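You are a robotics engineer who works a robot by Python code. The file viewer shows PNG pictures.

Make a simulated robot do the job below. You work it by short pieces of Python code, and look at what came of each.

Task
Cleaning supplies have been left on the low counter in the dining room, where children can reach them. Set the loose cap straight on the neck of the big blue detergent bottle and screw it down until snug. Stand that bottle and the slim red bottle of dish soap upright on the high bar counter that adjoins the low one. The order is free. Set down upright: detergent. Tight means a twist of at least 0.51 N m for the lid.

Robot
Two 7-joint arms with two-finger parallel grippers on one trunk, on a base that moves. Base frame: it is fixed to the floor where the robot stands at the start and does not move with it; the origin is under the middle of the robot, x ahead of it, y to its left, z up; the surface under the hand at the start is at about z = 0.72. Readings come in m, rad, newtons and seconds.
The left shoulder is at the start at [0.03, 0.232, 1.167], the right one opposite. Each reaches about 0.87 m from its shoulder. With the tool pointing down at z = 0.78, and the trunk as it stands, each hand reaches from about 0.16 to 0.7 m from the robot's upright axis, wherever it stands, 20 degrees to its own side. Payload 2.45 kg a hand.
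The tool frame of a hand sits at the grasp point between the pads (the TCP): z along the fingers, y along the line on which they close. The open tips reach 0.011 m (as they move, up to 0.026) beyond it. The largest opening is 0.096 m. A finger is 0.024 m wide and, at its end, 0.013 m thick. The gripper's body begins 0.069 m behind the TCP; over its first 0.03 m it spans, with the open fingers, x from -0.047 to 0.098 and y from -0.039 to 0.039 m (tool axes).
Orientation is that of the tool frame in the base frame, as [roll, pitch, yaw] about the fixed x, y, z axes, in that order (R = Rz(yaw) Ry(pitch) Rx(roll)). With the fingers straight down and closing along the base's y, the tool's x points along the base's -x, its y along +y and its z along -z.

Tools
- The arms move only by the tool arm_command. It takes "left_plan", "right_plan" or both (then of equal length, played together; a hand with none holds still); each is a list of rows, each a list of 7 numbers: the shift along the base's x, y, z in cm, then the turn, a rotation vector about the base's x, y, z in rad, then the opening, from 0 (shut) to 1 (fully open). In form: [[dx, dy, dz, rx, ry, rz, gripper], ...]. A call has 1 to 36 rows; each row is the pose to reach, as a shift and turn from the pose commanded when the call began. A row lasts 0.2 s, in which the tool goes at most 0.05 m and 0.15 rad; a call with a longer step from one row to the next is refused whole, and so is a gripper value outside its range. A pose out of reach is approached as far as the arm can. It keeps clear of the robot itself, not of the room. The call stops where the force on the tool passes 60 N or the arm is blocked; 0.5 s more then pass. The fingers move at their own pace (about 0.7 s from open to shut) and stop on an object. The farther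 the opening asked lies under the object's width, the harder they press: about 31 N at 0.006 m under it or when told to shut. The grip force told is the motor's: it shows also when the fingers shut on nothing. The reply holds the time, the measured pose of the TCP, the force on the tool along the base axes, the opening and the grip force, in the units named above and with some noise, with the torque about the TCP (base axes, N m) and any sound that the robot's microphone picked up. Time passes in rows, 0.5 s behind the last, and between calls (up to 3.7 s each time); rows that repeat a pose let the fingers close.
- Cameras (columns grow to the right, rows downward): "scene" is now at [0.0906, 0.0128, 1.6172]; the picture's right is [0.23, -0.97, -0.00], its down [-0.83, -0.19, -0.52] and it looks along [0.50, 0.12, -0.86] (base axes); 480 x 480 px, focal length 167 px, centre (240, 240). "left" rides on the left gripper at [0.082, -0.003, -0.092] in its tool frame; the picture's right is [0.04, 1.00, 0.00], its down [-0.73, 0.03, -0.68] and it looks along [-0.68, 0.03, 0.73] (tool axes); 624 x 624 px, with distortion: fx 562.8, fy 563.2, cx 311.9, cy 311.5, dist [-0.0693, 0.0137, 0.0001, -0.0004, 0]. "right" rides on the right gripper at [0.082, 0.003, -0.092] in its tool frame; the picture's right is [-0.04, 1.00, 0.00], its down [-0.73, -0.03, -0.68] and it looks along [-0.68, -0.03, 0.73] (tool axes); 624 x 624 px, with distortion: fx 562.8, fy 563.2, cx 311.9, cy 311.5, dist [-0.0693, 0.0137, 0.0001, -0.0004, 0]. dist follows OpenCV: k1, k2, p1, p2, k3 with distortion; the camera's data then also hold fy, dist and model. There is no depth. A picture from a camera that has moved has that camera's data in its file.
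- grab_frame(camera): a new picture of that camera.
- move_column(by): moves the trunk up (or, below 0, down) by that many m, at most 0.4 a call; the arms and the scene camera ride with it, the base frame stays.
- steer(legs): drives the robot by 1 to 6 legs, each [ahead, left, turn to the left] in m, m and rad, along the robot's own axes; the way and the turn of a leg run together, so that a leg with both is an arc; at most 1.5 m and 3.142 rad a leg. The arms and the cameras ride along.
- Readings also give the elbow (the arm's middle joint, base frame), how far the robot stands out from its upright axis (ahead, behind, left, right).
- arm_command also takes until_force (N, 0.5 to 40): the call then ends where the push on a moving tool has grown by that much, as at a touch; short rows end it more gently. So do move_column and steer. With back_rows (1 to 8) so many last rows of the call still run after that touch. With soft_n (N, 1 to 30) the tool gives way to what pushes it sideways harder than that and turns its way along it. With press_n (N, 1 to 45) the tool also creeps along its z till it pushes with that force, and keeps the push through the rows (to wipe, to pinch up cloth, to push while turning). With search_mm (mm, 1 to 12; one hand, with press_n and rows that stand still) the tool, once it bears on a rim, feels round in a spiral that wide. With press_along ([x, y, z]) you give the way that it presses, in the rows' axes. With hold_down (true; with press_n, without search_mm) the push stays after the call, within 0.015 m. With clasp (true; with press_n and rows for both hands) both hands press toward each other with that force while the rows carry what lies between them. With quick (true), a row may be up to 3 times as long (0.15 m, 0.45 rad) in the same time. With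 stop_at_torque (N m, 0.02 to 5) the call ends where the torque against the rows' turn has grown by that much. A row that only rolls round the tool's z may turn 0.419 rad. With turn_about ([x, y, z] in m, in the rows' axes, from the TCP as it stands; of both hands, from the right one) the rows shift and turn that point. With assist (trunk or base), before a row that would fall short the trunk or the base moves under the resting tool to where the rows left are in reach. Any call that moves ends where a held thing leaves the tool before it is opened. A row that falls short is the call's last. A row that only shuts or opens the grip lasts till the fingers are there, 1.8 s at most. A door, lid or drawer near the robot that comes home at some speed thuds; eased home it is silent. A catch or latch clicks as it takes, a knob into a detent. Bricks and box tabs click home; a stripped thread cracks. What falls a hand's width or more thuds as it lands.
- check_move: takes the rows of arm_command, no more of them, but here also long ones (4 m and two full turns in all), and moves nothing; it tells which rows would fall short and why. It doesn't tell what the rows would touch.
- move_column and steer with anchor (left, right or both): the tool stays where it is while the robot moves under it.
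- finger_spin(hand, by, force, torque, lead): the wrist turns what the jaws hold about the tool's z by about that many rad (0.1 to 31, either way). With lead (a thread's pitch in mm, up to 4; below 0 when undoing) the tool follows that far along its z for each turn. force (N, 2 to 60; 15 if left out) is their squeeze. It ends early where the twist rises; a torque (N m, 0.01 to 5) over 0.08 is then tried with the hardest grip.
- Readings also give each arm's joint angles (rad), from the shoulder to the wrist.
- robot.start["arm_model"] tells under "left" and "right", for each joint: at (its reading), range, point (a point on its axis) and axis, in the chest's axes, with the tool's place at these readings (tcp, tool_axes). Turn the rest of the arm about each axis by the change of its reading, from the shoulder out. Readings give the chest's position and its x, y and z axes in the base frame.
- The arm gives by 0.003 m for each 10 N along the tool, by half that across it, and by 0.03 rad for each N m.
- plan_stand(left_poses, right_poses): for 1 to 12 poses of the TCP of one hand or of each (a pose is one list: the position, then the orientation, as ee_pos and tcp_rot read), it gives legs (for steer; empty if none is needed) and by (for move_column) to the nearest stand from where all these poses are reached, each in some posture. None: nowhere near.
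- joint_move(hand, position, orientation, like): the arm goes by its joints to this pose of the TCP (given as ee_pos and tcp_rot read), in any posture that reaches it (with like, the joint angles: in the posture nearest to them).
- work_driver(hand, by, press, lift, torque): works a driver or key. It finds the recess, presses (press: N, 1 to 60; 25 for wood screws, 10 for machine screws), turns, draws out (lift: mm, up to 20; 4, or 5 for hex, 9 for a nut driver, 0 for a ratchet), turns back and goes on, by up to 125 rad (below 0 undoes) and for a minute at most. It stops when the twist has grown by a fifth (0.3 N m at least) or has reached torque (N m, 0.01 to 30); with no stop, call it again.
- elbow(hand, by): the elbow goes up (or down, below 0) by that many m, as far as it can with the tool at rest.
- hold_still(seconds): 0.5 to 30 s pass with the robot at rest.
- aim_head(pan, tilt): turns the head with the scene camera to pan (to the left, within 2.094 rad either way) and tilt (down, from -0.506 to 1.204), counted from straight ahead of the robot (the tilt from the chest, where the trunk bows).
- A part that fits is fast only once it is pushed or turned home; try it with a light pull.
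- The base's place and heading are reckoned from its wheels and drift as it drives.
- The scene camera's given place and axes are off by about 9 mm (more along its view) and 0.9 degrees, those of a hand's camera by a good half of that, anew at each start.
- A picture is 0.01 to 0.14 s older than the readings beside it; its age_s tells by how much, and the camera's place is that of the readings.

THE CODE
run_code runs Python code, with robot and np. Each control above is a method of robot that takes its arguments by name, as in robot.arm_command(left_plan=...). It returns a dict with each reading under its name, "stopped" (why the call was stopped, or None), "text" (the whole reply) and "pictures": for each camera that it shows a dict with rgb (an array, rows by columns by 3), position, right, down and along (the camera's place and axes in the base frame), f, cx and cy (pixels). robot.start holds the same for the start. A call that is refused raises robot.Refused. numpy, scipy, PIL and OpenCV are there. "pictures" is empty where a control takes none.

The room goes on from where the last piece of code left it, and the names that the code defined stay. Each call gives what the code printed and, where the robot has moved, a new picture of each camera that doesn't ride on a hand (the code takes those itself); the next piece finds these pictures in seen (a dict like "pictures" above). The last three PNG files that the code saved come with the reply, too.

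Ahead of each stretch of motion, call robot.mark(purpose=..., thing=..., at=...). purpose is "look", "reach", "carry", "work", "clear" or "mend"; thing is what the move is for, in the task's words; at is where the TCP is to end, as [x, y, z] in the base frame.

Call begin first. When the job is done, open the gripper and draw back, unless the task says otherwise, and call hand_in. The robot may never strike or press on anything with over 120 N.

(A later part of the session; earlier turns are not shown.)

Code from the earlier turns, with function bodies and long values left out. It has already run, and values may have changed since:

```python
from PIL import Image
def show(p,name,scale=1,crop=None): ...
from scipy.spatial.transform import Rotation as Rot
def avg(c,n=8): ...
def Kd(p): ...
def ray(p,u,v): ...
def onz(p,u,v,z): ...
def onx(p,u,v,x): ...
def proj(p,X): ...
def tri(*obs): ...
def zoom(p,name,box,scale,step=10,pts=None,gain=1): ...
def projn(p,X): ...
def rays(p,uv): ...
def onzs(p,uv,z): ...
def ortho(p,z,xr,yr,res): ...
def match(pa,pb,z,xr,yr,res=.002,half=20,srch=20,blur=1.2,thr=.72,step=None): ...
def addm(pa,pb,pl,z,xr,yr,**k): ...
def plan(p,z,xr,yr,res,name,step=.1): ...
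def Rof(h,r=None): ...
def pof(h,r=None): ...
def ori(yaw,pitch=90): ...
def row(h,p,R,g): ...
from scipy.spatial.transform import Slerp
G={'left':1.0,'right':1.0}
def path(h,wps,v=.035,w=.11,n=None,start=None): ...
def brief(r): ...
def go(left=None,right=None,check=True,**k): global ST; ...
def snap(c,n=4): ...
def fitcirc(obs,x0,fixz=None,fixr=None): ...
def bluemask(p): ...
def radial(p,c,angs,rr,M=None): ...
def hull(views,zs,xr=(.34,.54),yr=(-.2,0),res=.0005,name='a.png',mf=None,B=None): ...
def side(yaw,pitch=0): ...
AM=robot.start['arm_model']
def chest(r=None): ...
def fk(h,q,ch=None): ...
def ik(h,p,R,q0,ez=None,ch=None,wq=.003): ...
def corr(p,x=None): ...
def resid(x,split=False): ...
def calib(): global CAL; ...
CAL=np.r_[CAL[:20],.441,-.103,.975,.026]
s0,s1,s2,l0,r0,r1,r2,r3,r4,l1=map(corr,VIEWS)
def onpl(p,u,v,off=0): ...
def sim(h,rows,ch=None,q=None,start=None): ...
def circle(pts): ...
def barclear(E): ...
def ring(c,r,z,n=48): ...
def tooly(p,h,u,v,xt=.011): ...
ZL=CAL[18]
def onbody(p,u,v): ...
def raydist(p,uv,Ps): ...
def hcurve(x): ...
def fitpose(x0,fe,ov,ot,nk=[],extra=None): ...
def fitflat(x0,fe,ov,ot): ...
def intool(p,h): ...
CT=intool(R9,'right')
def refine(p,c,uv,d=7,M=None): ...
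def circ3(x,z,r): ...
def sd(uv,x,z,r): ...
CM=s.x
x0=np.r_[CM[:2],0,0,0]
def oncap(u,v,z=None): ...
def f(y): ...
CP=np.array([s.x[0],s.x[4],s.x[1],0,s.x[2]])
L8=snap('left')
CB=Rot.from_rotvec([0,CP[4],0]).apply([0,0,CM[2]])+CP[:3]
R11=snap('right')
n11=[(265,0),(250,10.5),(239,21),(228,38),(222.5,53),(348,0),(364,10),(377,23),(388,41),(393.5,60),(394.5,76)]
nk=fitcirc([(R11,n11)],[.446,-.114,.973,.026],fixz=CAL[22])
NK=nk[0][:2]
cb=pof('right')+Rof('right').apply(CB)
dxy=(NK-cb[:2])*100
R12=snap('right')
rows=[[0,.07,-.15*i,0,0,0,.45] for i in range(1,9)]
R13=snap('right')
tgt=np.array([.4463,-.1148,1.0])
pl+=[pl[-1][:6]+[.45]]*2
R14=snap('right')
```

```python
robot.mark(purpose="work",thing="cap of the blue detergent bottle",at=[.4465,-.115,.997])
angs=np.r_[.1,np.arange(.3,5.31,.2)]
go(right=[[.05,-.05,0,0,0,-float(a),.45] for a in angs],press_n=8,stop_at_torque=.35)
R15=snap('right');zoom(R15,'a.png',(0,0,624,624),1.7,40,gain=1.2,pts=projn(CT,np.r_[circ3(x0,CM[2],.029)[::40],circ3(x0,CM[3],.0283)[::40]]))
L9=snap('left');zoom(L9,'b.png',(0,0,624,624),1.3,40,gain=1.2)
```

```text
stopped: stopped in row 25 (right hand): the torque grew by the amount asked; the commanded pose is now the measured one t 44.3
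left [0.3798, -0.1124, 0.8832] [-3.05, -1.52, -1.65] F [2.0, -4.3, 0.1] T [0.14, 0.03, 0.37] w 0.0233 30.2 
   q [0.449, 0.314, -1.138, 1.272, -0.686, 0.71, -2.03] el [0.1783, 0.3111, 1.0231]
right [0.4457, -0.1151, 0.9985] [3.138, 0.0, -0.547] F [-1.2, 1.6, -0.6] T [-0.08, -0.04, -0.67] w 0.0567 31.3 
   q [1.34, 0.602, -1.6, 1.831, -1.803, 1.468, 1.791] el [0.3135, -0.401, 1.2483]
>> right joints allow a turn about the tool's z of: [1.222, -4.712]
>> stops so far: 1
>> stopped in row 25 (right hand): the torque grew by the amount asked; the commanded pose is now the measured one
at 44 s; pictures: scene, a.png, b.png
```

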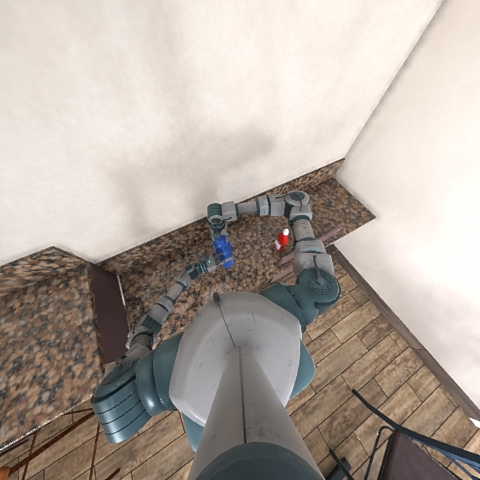

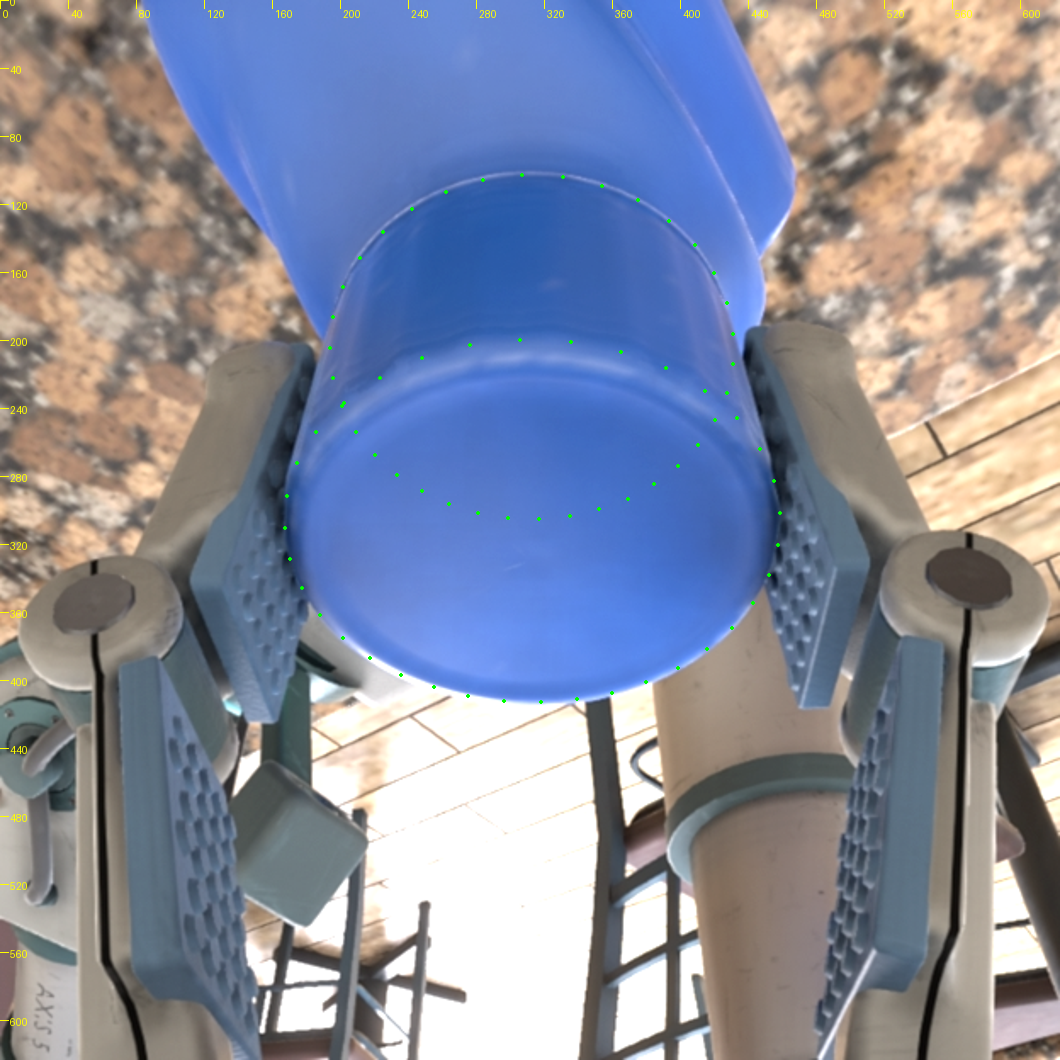

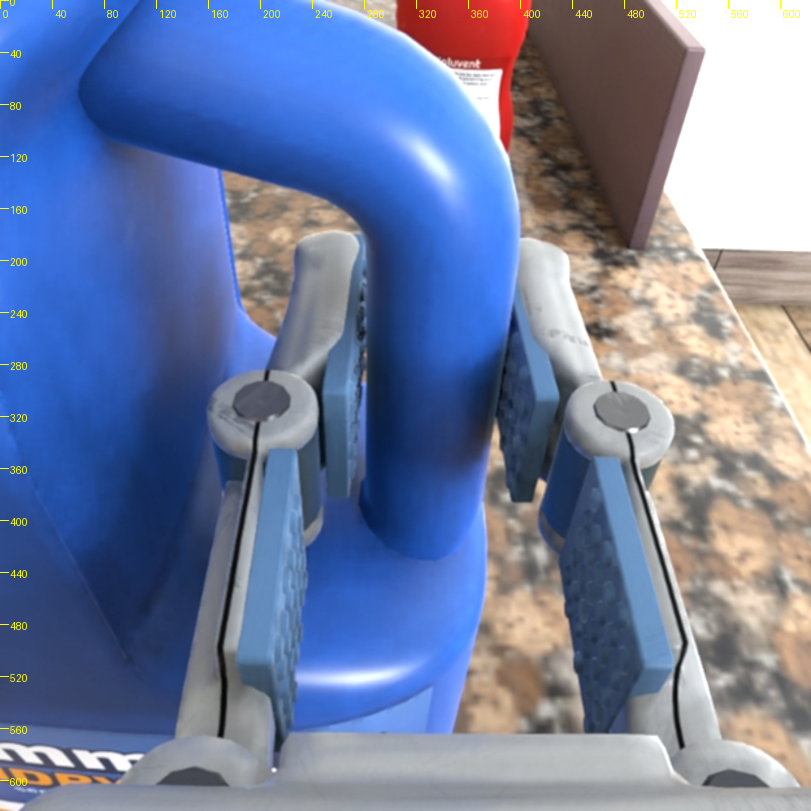

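```python
go(right=[[0,0,-.03,0,0,-.015*i,.45] for i in range(1,8)],stop_at_torque=1.55)
R16=snap('right');zoom(R16,'a.png',(0,0,624,624),1.7,40,gain=1.2,pts=projn(CT,np.r_[circ3(x0,CM[2],.029)[::40],circ3(x0,CM[3],.0283)[::40]]))
L10=snap('left');zoom(L10,'b.png',(0,0,624,624),1.3,40,gain=1.2)
```

```text
stopped: None t 45.9
left [0.3797, -0.1087, 0.8821] [-3.052, -1.519, -1.669] F [2.3, 0.9, -0.7] T [-0.05, 0.0, -0.4] w 0.0233 30.4 
   q [0.461, 0.316, -1.145, 1.26, -0.686, 0.735, -2.025] el [0.1825, 0.3132, 1.0222]
right [0.4457, -0.1148, 0.9985] [3.141, 0.002, -0.603] F [-2.5, -0.5, 2.0] T [0.02, 0.0, 0.67] w 0.0567 30.8 
   q [1.335, 0.606, -1.593, 1.834, -1.806, 1.468, 1.847] el [0.3134, -0.4021, 1.2474]
>> right joints allow a turn about the tool's z of: [1.222, -4.887]
>> stops so far: 1
at 46 s; pictures: scene, a.png, b.png
```

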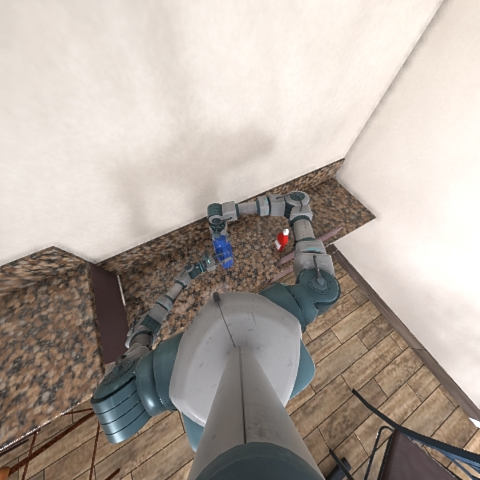

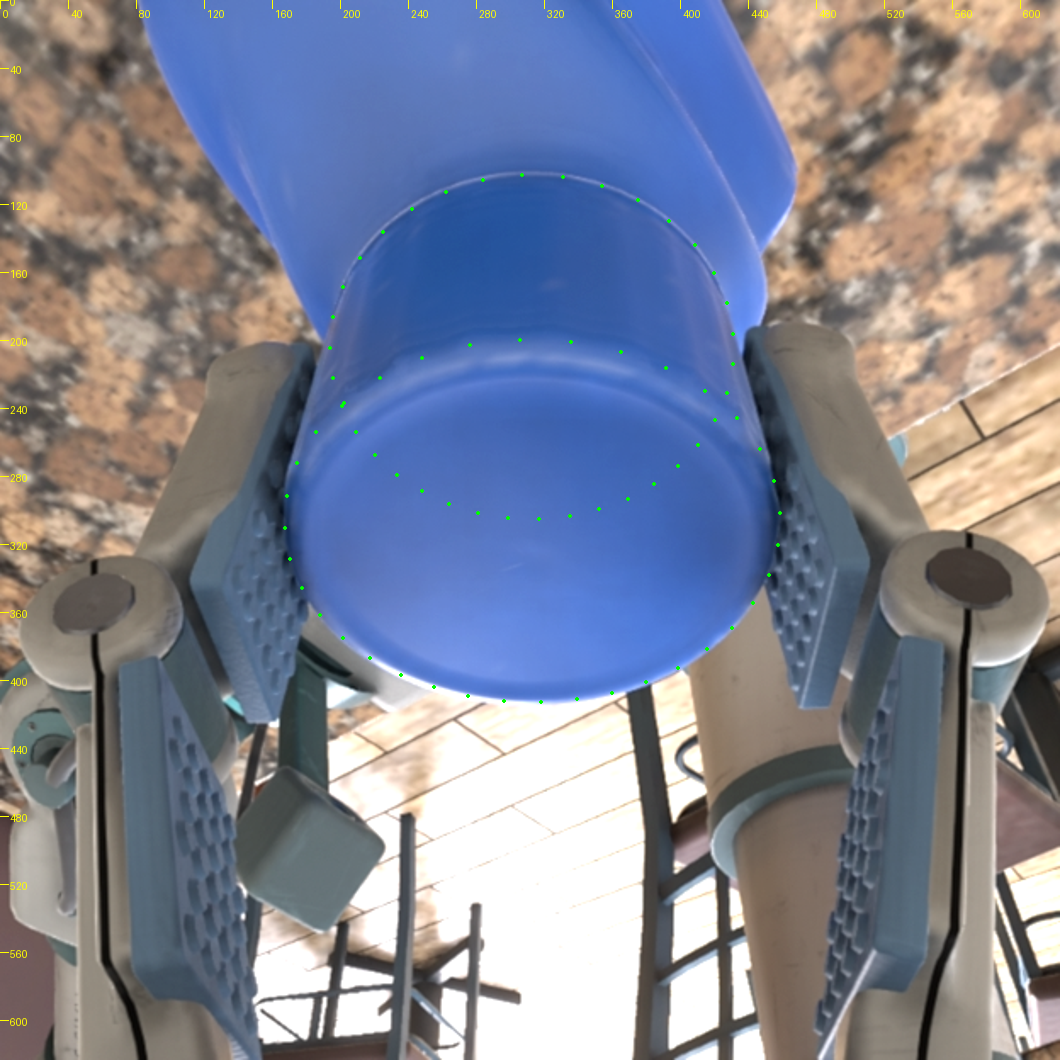

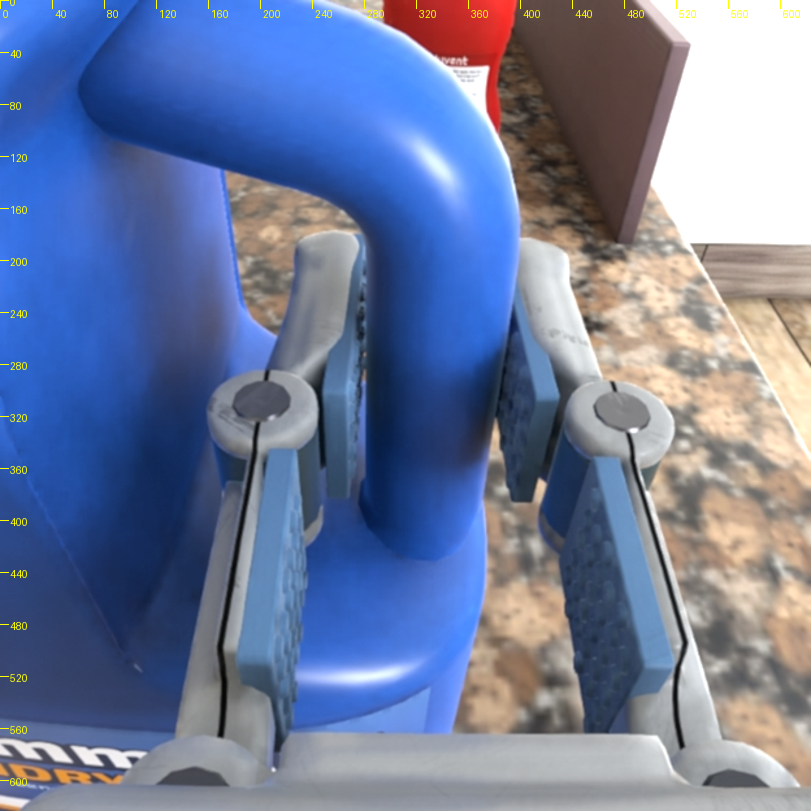

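```python
l8=corr(L8)
b=onz(l8,484,189,ZL);print('board foot',b,onz(l1,477,146,ZL))
o,r=ray(l8,527,36);print('board top',o+r*(b[1]-o[1])/r[1])
print('red top',tri((s0,374,295.5),(r0,109,52),(s2,297.5,219.5)))
print('red base',[onz(l1,u,v,ZL) for u,v in[(340,114),(352,120),(370,121.5),(390,120),(401,115)]])
def ony(p,u,v,y):
    o,r=ray(p,u,v);return o+r*(y-o[1])/r[1]
print([ony(l1,u,v,-.49) for u,v in[(334,2),(335,25),(341,55),(337,90),(403,90)]])
print([ony(l8,u,v,-.49) for u,v in[(299,2),(400,2),(396,30),(387,65)]])
def redmask(p):
    a=p['rgb'].astype(float);return (a[...,0]-2.0*a[...,1])/(a[...,0]+a[...,1]+20)+.1
hull([(s0,(255,0,0)),(s2,(200,0,200)),(r0,(0,0,255)),(l1,(0,150,0)),(l8,(0,180,180))],[.725,.75,.79,.82,.84,.86,.88,.9],xr=(.29,.43),yr=(-.56,-.42),res=.00035,mf=redmask)
```

```text
board foot [ 0.2375 -0.402   0.7202] [ 0.2361 -0.4018  0.7202]
board top [ 0.239 -0.402  0.841]
red top (array([ 0.3543, -0.486 ,  0.9283]), [0.0034284836925038767, 0.0030426204273027013, 0.0013378227900894685])
red base [array([ 0.3894, -0.4797,  0.7202]), array([ 0.3748, -0.4648,  0.7202]), array([ 0.3533, -0.4599,  0.7202]), array([ 0.3295, -0.4616,  0.7202]), array([ 0.3159, -0.472 ,  0.7202])]
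[array([ 0.3909, -0.49  ,  0.8482]), array([ 0.3909, -0.49  ,  0.8236]), array([ 0.3856, -0.49  ,  0.7892]), array([ 0.3921, -0.49  ,  0.7463]), array([ 0.3132, -0.49  ,  0.7428])]
[array([ 0.3917, -0.49  ,  0.8274]), array([ 0.3128, -0.49  ,  0.8312]), array([ 0.3129, -0.49  ,  0.8098]), array([ 0.3164, -0.49  ,  0.781 ])]
at 46 s; pictures: a.png
```

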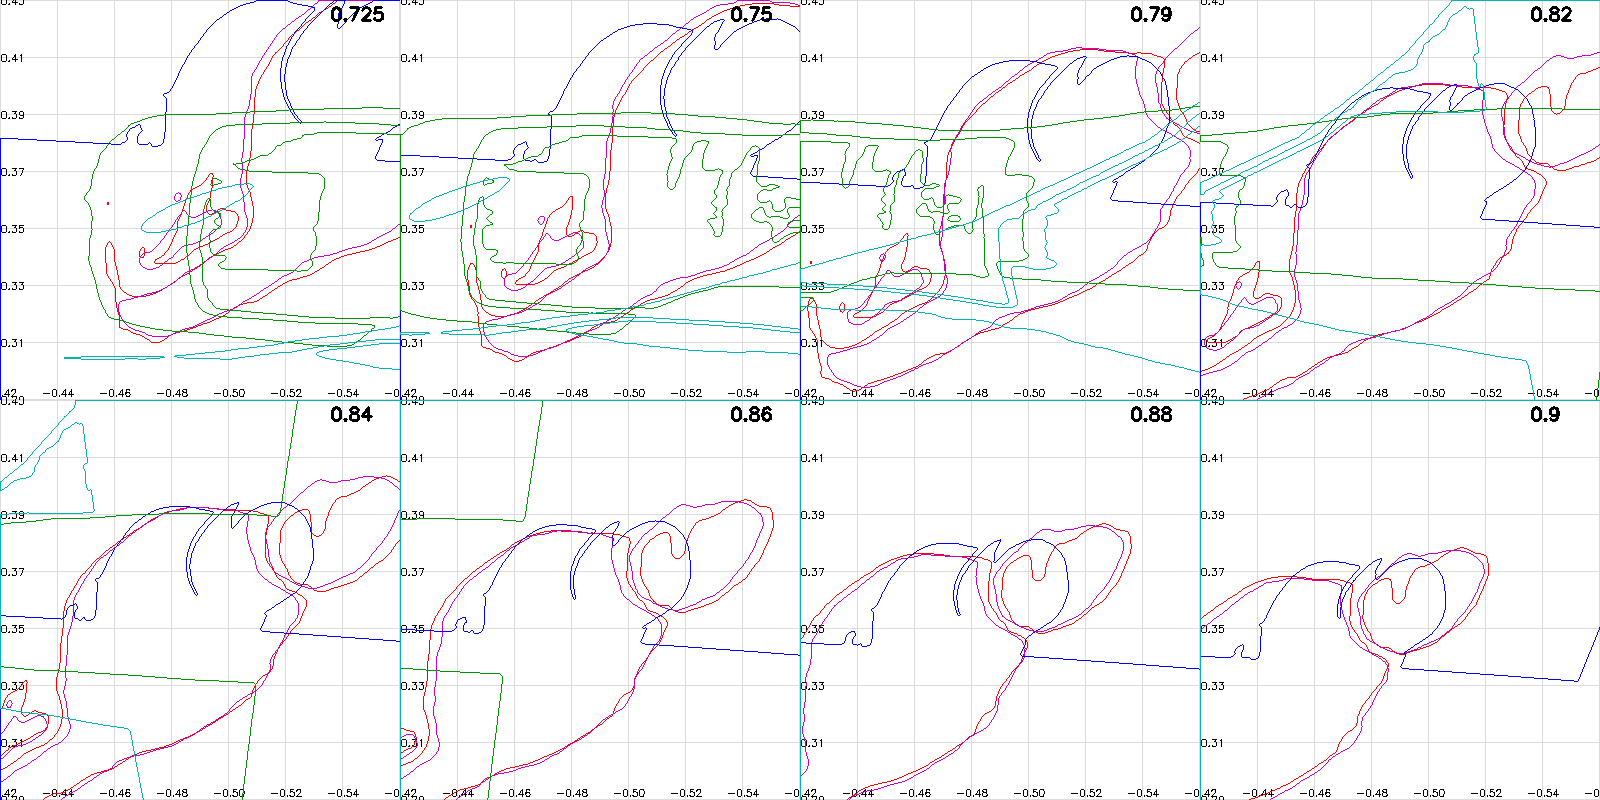

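```python
RG=np.array([.353,-.485,.843]);RR=side(-6,36);dR=RR.apply([0,0,1])
p0=pof('right');Rn=Rof('right')
G['right']=.85
up=[[0,0,0,0,0,0,.85],[0,0,.3,0,0,0,.85],[0,0,2,0,0,0,.85],[0,0,4.5,0,0,0,.85],[-.3,-.6,6.5,0,0,0,.85]]
st=(p0+np.array(up[-1][:3])/100,Rn)
wp=[([.32,-.36,1.04],Slerp([0,1],Rot.concatenate([Rn,RR]))(.65),.9),(RG-dR*.095,RR,.9)]
for q,pts,e in sim('right',path('right',wp+[(RG,RR,.9)],start=st),start=st)[::2]:print(q.round(2),pts[3].round(3),pts[5].round(3),round(e,4))
robot.mark(purpose="clear",thing="cap of the blue detergent bottle",at=list(st[0]))
go(right=up)
robot.mark(purpose="reach",thing="red bottle of dish soap",at=list(RG))
go(right=path('right',wp,v=.038))
R17=snap('right');zoom(R17,'a.png',(0,0,624,624),1.8,20,gain=1.2)
S6=snap('scene',8);zoom(S6,'b.png',(170,195,330,305),7,10,gain=1.4)
```

```text
[ 1.43  0.69 -1.54  1.95 -1.73  1.55  1.85] [ 0.302 -0.426  1.279] [ 0.428 -0.134  1.27 ] 0.0
[ 1.43  0.91 -1.58  2.21 -1.89  1.53  1.83] [ 0.253 -0.483  1.284] [ 0.366 -0.186  1.265] 0.0
[ 1.4   1.16 -1.63  2.42 -2.11  1.47  1.75] [ 0.183 -0.533  1.288] [ 0.304 -0.241  1.252] 0.0
[ 1.34  1.41 -1.7   2.51 -2.35  1.32  1.6 ] [ 0.103 -0.564  1.296] [ 0.26  -0.296  1.23 ] 0.0117
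[ 1.26  1.66 -1.8   2.51 -2.63  1.03  1.48] [ 0.018 -0.575  1.313] [ 0.219 -0.356  1.198] 0.0236
[ 1.92  2.06 -2.54  2.48 -2.86  0.85  1.13] [-0.106 -0.542  1.246] [ 0.159 -0.394  1.152] 0.0003
[ 1.9   2.23 -2.57  2.27 -2.86  0.46  0.88] [-0.158 -0.511  1.232] [ 0.123 -0.458  1.094] 0.024
[ 1.85  2.21 -2.57  2.12 -2.86  0.24  0.84] [-0.156 -0.516  1.242] [ 0.109 -0.497  1.068] 0.061
[ 1.81  1.9  -2.57  1.99 -2.86  0.24  1.09] [-0.067 -0.56   1.272] [ 0.175 -0.517  1.07 ] 0.0976
stopped: None t 47.8
left [0.3791, -0.1085, 0.8826] [-3.051, -1.52, -1.657] F [-1.1, -0.5, 0.0] T [-0.33, 0.18, 0.09] w 0.0233 31.4 
   q [0.452, 0.316, -1.138, 1.267, -0.684, 0.724, -2.03] el [0.1765, 0.3133, 1.0227]
right [0.4439, -0.1212, 1.0613] [-3.137, 0.001, -0.632] F [0.1, 0.6, 0.7] T [0.03, 0.01, 0.03] w 0.082 0.1 
   q [1.421, 0.637, -1.522, 1.897, -1.703, 1.567, 1.888] el [0.3088, -0.4115, 1.278]
>> right joints allow a turn about the tool's z of: [1.047, -4.887]
>> stops so far: 1
Traceback (most recent call last):
  File "code39", line 12, in <module>
    go(right=path('right',wp,v=.038))
    ~~^^^^^^^^^^^^^^^^^^^^^^^^^^^^^^^
  File "code10", line 31, in go
    if 'every row is in reach' not in t: raise RuntimeError(t)
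                                         ^^^^^^^^^^^^^^^^^^^^^
RuntimeError: right hand would fall short: row 6, 7, 8, 9, 10, 11, 12, 13, 14 (row 6: joint 4 at its end (1 is at the shoulder); short by 0.012 m and 0.035 rad; another posture of the arm reaches the last pose; with assist the robot looks for a place from which the rows are in reach)
at 48 s; pictures: scene
```

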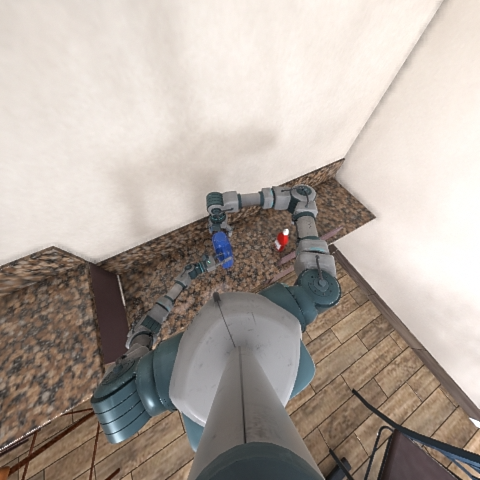

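```python
Rn=Rof('right')
def cand(yaw,pit,k):
    RR=side(yaw,pit);dR=RR.apply([0,0,1]);S=Slerp([0,1],Rot.concatenate([Rn,RR]))
    return [([.42,-.30,1.04],S(k*.3),.9),([.32,-.45,.985],S(k),.9),(RG-dR*.09,S(min(1,k+.45)),.9),(RG,RR,.9)]
for yaw in(-6,5):
  for pit in(36,45):
    for k in(.3,.55):
        pl=path('right',cand(yaw,pit,k));print(yaw,pit,k,len(pl),robot.check_move(right_plan=pl)['text'])
rng=np.random.default_rng(0);lo,hi=np.array(AM['right']['range']).T
for i in range(10):
    q,pts,e=ik('right',RG,side(-6,40),rng.uniform(lo,hi),wq=1e-5)
    if e<1e-3:print(q.round(2),pts[3].round(3))
```

```text
-6 36 0.3 19 right hand would fall short: row 15, 16, 17, 18, 19 (row 15: joint 5 at its end (1 is at the shoulder); short by 0.021 m and 0.087 rad; another posture of the arm reaches the last pose; with assist the robot looks for a place from which the rows are in reach)
-6 36 0.55 19 right hand would fall short: row 14, 15, 16, 17, 18, 19 (row 14: joint 3, 5 at its end (1 is at the shoulder); short by 0.021 m and 0.087 rad; another posture of the arm reaches the last pose; with assist the robot looks for a place from which the rows are in reach)
-6 45 0.3 19 right hand would fall short: row 16, 17, 18, 19 (row 16: joint 5 at its end (1 is at the shoulder); short by 0.019 m and 0.087 rad; another posture of the arm reaches the last pose; with assist the robot looks for a place from which the rows are in reach)
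-6 45 0.55 19 right hand would fall short: row 15, 16, 17, 18, 19 (row 15: joint 3, 5 at its end (1 is at the shoulder); short by 0.015 m and 0.07 rad; another posture of the arm reaches the last pose; with assist the robot looks for a place from which the rows are in reach)
5 36 0.3 20 right hand would fall short: row 17, 18, 19, 20 (row 17: joint 3, 5 at its end (1 is at the shoulder); short by 0.02 m and 0.105 rad; another posture of the arm reaches the last pose; with assist the robot looks for a place from which the rows are in reach)
5 36 0.55 20 right hand would fall short: row 15, 16, 17, 18, 19, 20 (row 15: joint 3, 5 at its end (1 is at the shoulder); short by 0.004 m and 0.017 rad; another posture of the arm reaches the last pose; with assist the robot looks for a place from which the rows are in reach)
5 45 0.3 19 right hand would fall short: row 17, 18, 19 (row 17: joint 3, 5 at its end (1 is at the shoulder); short by 0.026 m and 0.087 rad; another posture of the arm reaches the last pose; with assist the robot looks for a place from which the rows are in reach)
5 45 0.55 19 right hand would fall short: row 16, 17, 18, 19 (row 16: joint 3, 5 at its end (1 is at the shoulder); short by 0.016 m and 0.052 rad; another posture of the arm reaches the last pose; with assist the robot looks for a place from which the rows are in reach)
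[ 0.67 -0.29  1.79  1.83 -2.86  1.51 -1.71] [ 0.224 -0.16   1.049]
[ 0.67 -0.29  1.79  1.83 -2.86  1.51 -1.72] [ 0.224 -0.16   1.049]
[-0.62  0.79  0.12  1.83 -2.81  0.38  0.54] [-0.094 -0.477  1.107]
[-0.36  0.16  0.59  1.83 -2.38  0.82 -0.58] [-0.076 -0.303  0.996]
[-0.25  0.02  0.74  1.83 -2.4   0.95 -0.76] [-0.044 -0.259  0.981]
[ 1.3   0.14  2.53  1.83  2.86  1.5  -2.53] [ 0.339 -0.296  1.202]
at 48 s; pictures: scene
```

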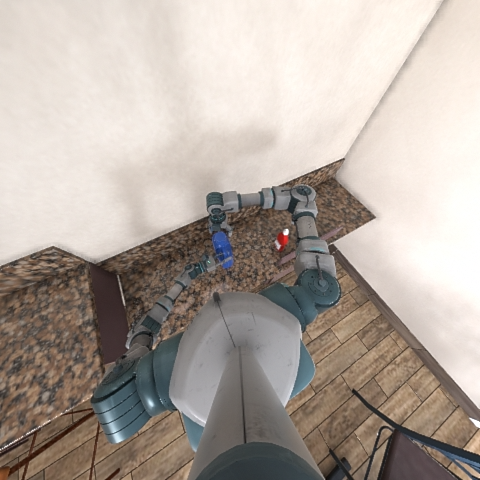

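```python
RR=side(25,62);dR=RR.apply([0,0,1]);RG=np.array([.354,-.486,.900])-dR*.011
wp=[([.385,-.33,1.05],Slerp([0,1],Rot.concatenate([Rn,RR]))(.5),.8),(RG-dR*.075,RR,.7)]
pl=path('right',wp+[(RG,RR,.7)]);print(robot.check_move(right_plan=pl)['text'])
for q,pts,e in sim('right',pl)[::3]:print(q.round(2),pts[3].round(3),pts[5].round(3),round(e,4))
assert 'every row' in robot.check_move(right_plan=pl)['text']
robot.mark(purpose="reach",thing="red bottle of dish soap",at=list(RG))
go(right=path('right',wp,v=.038))
R17=snap('right');zoom(R17,'a.png',(0,0,624,624),1.8,20,gain=1.1,pts=projn(corr(R17),np.r_[ring([.354,-.486],.0105,.928,16),ring([.354,-.486],.016,.908,16)]))
S6=snap('scene',8);zoom(S6,'b.png',(170,195,330,305),7,10,gain=1.4)
```

```text
every row is in reach
[ 1.42  0.69 -1.53  1.92 -1.72  1.55  1.83] [ 0.302 -0.425  1.276] [ 0.436 -0.137  1.268] 0.0
[ 1.4   1.01 -1.55  2.14 -1.83  1.45  1.5 ] [ 0.226 -0.505  1.284] [ 0.388 -0.233  1.263] 0.0
[ 1.37  1.37 -1.58  2.26 -1.91  1.25  1.06] [ 0.118 -0.561  1.298] [ 0.336 -0.334  1.251] 0.0
[ 1.3   1.73 -1.66  2.2  -1.85  0.89  0.39] [-0.003 -0.574  1.323] [ 0.274 -0.457  1.219] 0.0
[ 1.26  1.83 -1.83  2.   -1.55  0.55 -0.36] [-0.038 -0.57   1.33 ] [ 0.23  -0.543  1.16 ] 0.0
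[ 1.2   1.62 -1.93  1.86 -1.65  0.38 -0.24] [ 0.029 -0.575  1.304] [ 0.261 -0.529  1.092] 0.0
stopped: None t 50.9
left [0.3792, -0.1085, 0.8825] [-3.052, -1.522, -1.651] F [0.4, 0.9, -0.4] T [-0.21, -0.28, -0.08] w 0.0233 31.1 
   q [0.452, 0.318, -1.134, 1.264, -0.679, 0.731, -2.032] el [0.1765, 0.3133, 1.0227]
right [0.3154, -0.5044, 0.9778] [3.136, -0.494, 0.435] F [0.3, 0.0, 0.5] T [0.0, -0.01, 0.02] w 0.0682 0.0 
   q [1.206, 1.847, -1.791, 2.03, -1.576, 0.534, -0.339] el [-0.0411, -0.5698, 1.339]
>> right joints allow a turn about the tool's z of: [3.316, -2.618]
>> stops so far: 1
at 51 s; pictures: scene, a.png, b.png
```

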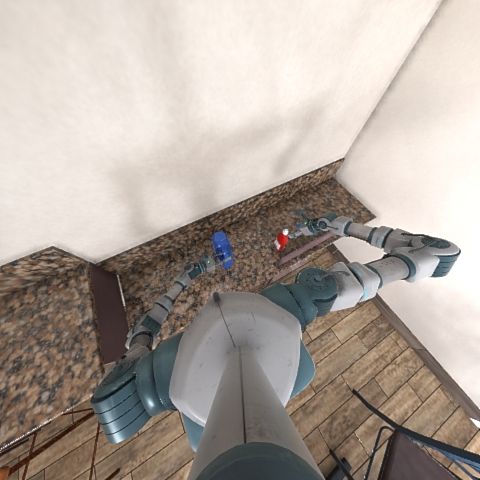

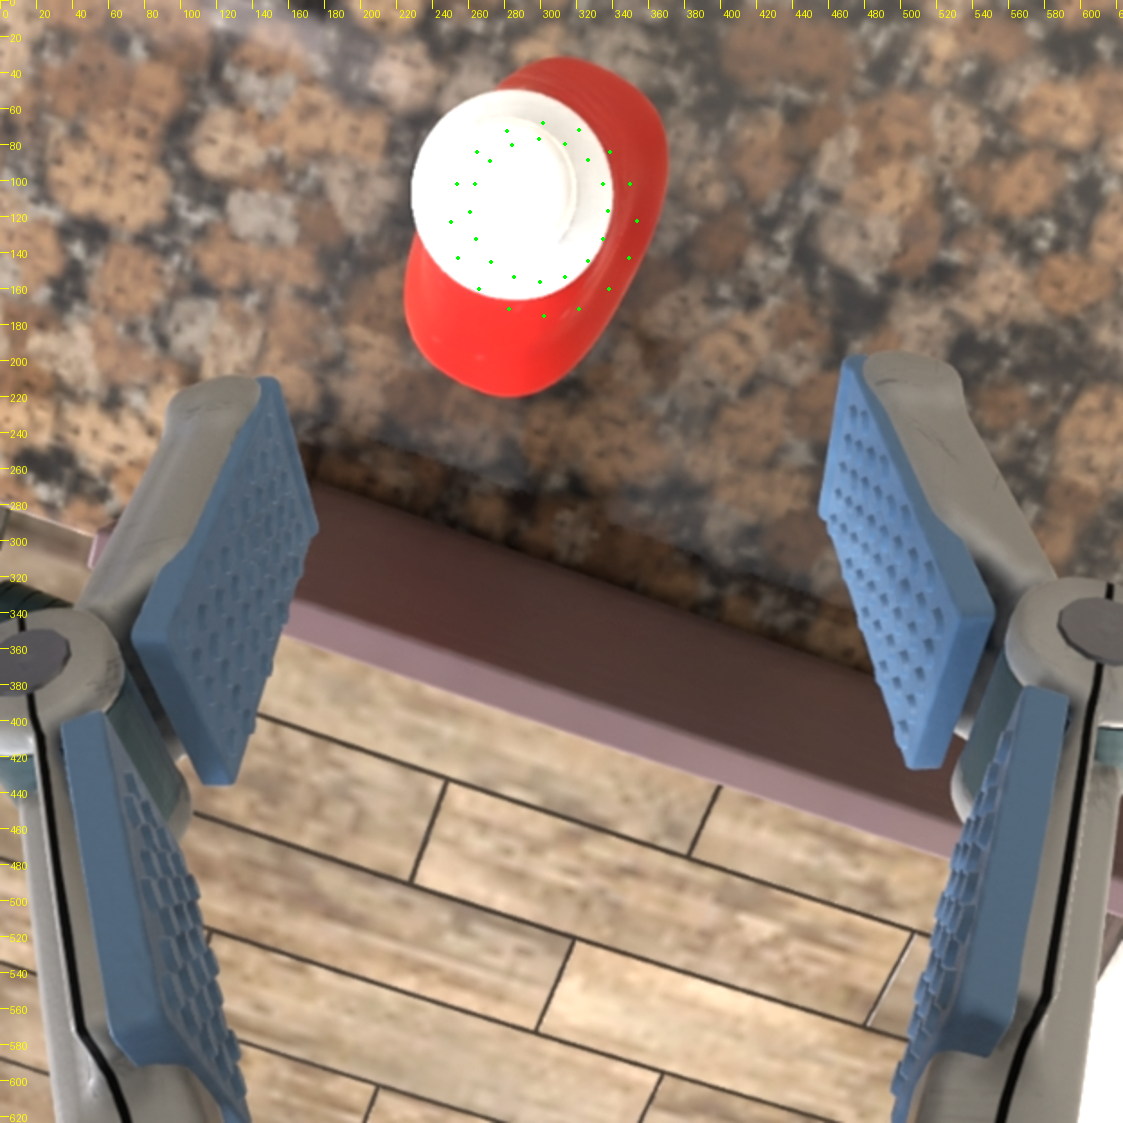

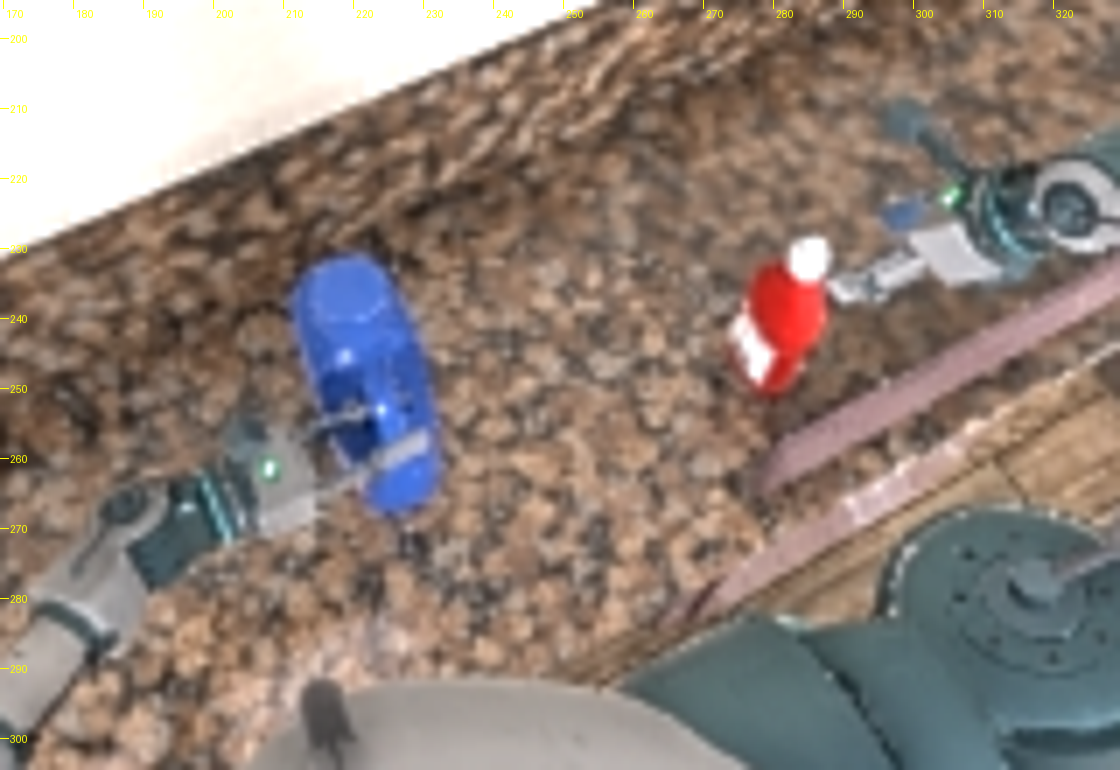

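```python
r17=corr(R17);c=onz(r17,284.3,108,.905);print(c)
def zat(p,u,v,off):
    o,r=ray(p,u,v);h=np.linalg.norm(r[:2]);t=((c[:2]-o[:2])@r[:2]/h+off)/h;return (o+r*t)[2]
print('collar bottom',zat(s0,366.7,297,-.017),zat(s2,295,224.5,-.017),'top',zat(s0,378,294.5,.0105),zat(r0,109,52,0))
RG=np.r_[c[:2],.903]-dR*.008
pl=path('right',[(RG,RR,.65)],v=.022);pl+=[pl[-1][:6]+[.1]]*2
go(right=pl)
R18=snap('right');zoom(R18,'a.png',(0,0,624,624),1.6,20,gain=1.0)
```

```text
[ 0.3561 -0.4792  0.905 ]
collar bottom 0.9114885618926182 0.9149683928548458 top 0.940328496977584 0.9398781861079775
stopped: None t 53.3
left [0.3792, -0.1087, 0.8825] [-3.055, -1.521, -1.653] F [1.4, 0.0, -0.4] T [-0.31, 0.16, -0.09] w 0.0233 30.4 
   q [0.454, 0.318, -1.136, 1.265, -0.681, 0.73, -2.03] el [0.1765, 0.3133, 1.0227]
right [0.3531, -0.4794, 0.9105] [-3.14, -0.484, 0.441] F [0.9, -0.8, 2.5] T [-0.01, 0.03, -0.03] w 0.0388 30.6 
   q [1.133, 1.616, -1.857, 1.897, -1.749, 0.4, -0.136] el [0.0291, -0.5777, 1.3064]
>> left_mean force: [0.27, -0.17, 0.05]
>> right_mean force: [0.06, -0.71, 2.5]
>> right joints allow a turn about the tool's z of: [3.142, -2.793]
>> stops so far: 1
at 53 s; pictures: scene, a.png
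```

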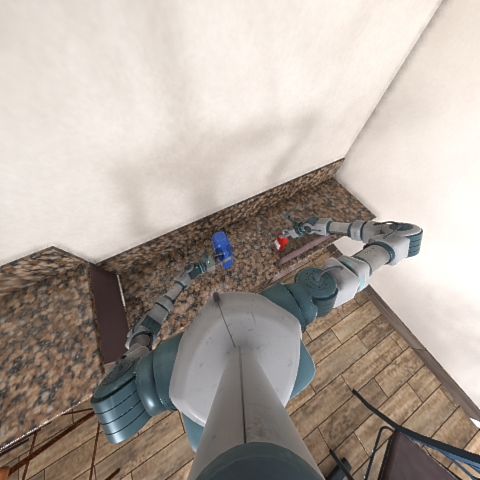

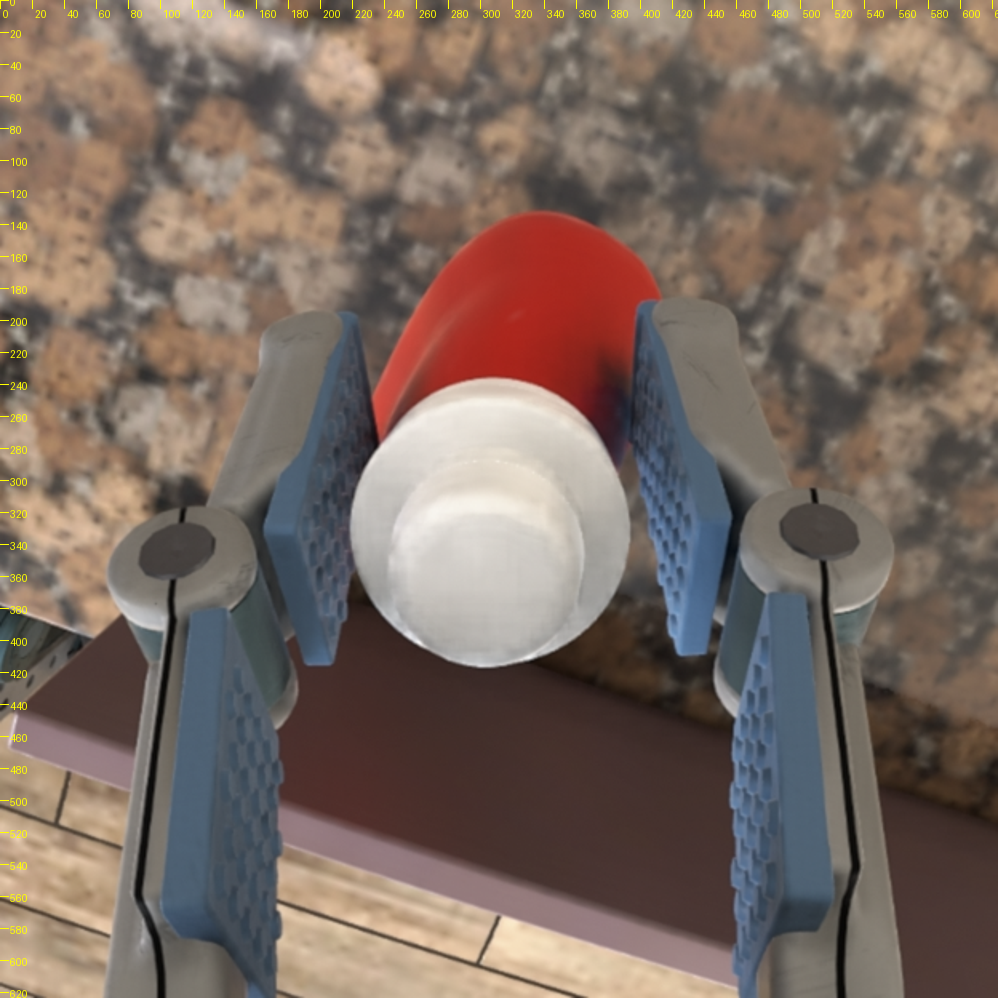

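```python
robot.mark(purpose="mend",thing="red bottle of dish soap",at=list(pof('right')+[0,0,.012]))
go(right=[[0,0,0,0,0,0,.48],[0,0,.6,0,0,0,.48],[0,.03,1.2,0,0,0,.48],[0,.03,1.2,0,0,0,.1],[0,.03,1.2,0,0,0,.1]])
R19=snap('right');zoom(R19,'a.png',(0,0,624,624),1.5,20,gain=1.0)
L11=snap('left')
ZR0=pof('right')[2]-ZL;ZB0=pof('left')[2]-ZL;print(ZR0,ZB0)
def pose(p,R):return [float(v) for v in list(p)+list(R.as_euler('xyz'))]
print(robot.plan_stand(left_poses=[pose([.28,.80,1.13],side(25,3))],right_poses=[pose([.42,.65,1.17],side(90,62)),pose([.42,.65,1.22],side(90,62))])['text'])
```

```text
stopped: None t 55.2
left [0.3792, -0.1087, 0.8826] [-3.055, -1.521, -1.653] F [0.4, 0.0, -1.1] T [-0.34, 0.04, 0.13] w 0.0233 30.5 
   q [0.452, 0.318, -1.136, 1.265, -0.681, 0.73, -2.03] el [0.1765, 0.3133, 1.0227]
right [0.3524, -0.4802, 0.922] [3.135, -0.489, 0.444] F [0.9, -0.4, 0.5] T [-0.02, -0.06, 0.01] w 0.033 31.2 
   q [1.141, 1.641, -1.838, 1.92, -1.742, 0.422, -0.145] el [0.0212, -0.5763, 1.3068]
>> left_mean force: [0.2, -0.54, -0.08]
>> right_mean force: [0.24, 0.16, 0.2]
>> right joints allow a turn about the tool's z of: [3.142, -2.793]
>> stops so far: 1
0.20179518331170032 0.16239518331170033
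legs: [[0.0, 0.3, 0.0], [0.0, 0.0, 0.524]]
by: 0.0
at 55 s; pictures: scene, a.png
```

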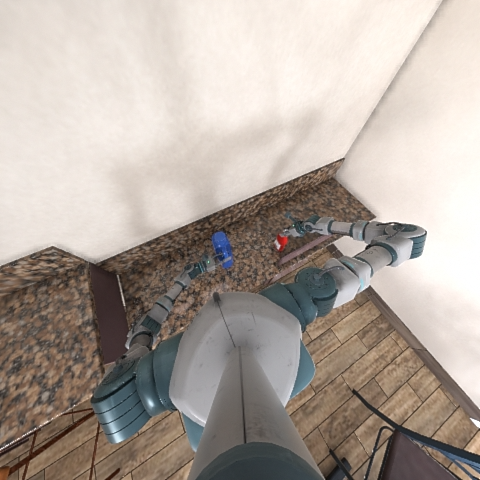

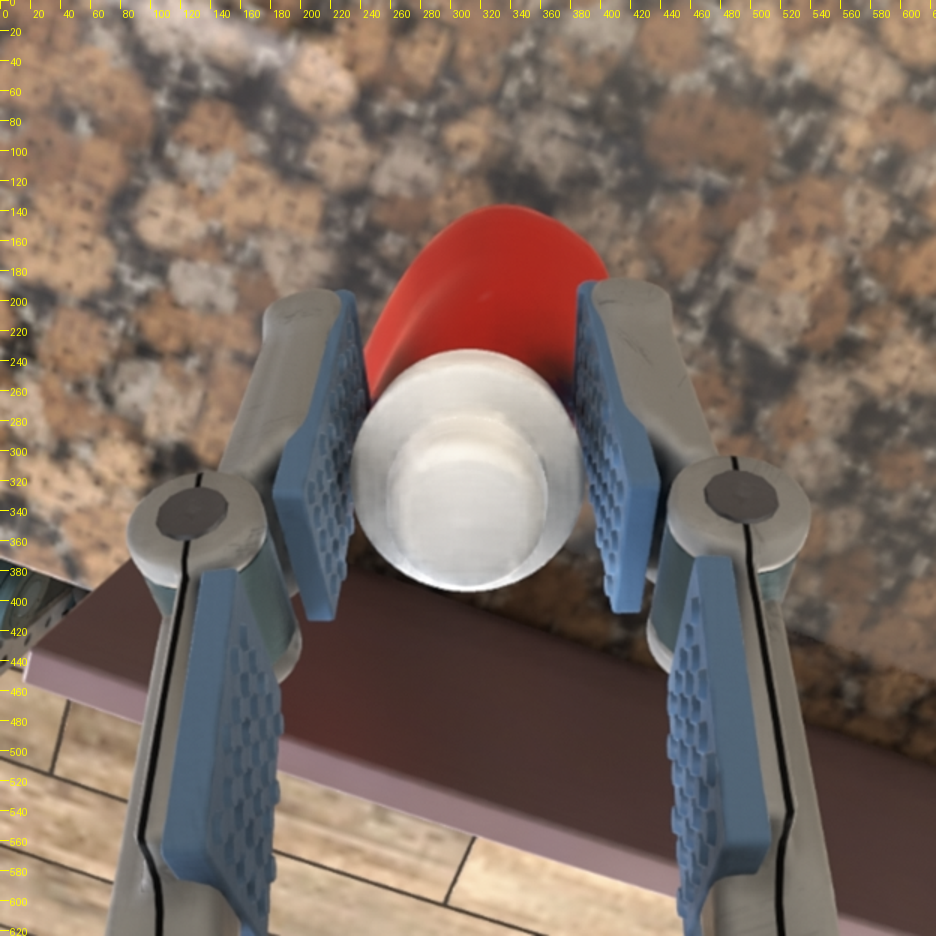

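```python
robot.mark(purpose="carry",thing="blue detergent bottle and red dish soap to the high bar counter",at=[.28,.78,1.13])
zs=[.3,.9,1.7,2.5,3.0]
go(left=[[0,0,z,0,0,0,0.] for z in zs],right=[[0,0,z,0,0,0,.1] for z in zs])
L12=snap('left');R20=snap('right')
Image.fromarray(np.hstack([L11['rgb'],L12['rgb']])).save('a.png');Image.fromarray(np.hstack([R19['rgb'],R20['rgb']])).save('b.png')
```

```text
stopped: None t 56.8
left [0.3812, -0.11, 0.9114] [2.899, -1.52, -1.321] F [0.4, -0.7, -16.5] T [0.08, 0.95, -0.02] w 0.0263 30.9 
   q [0.48, 0.367, -1.157, 1.386, -0.695, 0.661, -1.936] el [0.1837, 0.3302, 1.0295]
right [0.3549, -0.4813, 0.9518] [3.138, -0.488, 0.445] F [0.1, 0.6, -5.5] T [-0.01, 0.0, -0.01] w 0.033 30.7 
   q [1.164, 1.696, -1.78, 1.977, -1.709, 0.503, -0.164] el [0.008, -0.5775, 1.3153]
>> left joints allow a turn about the tool's z of: [1.222, -6.109]
>> right joints allow a turn about the tool's z of: [3.142, -2.793]
>> stops so far: 1
at 57 s; pictures: scene, a.png, b.png
```

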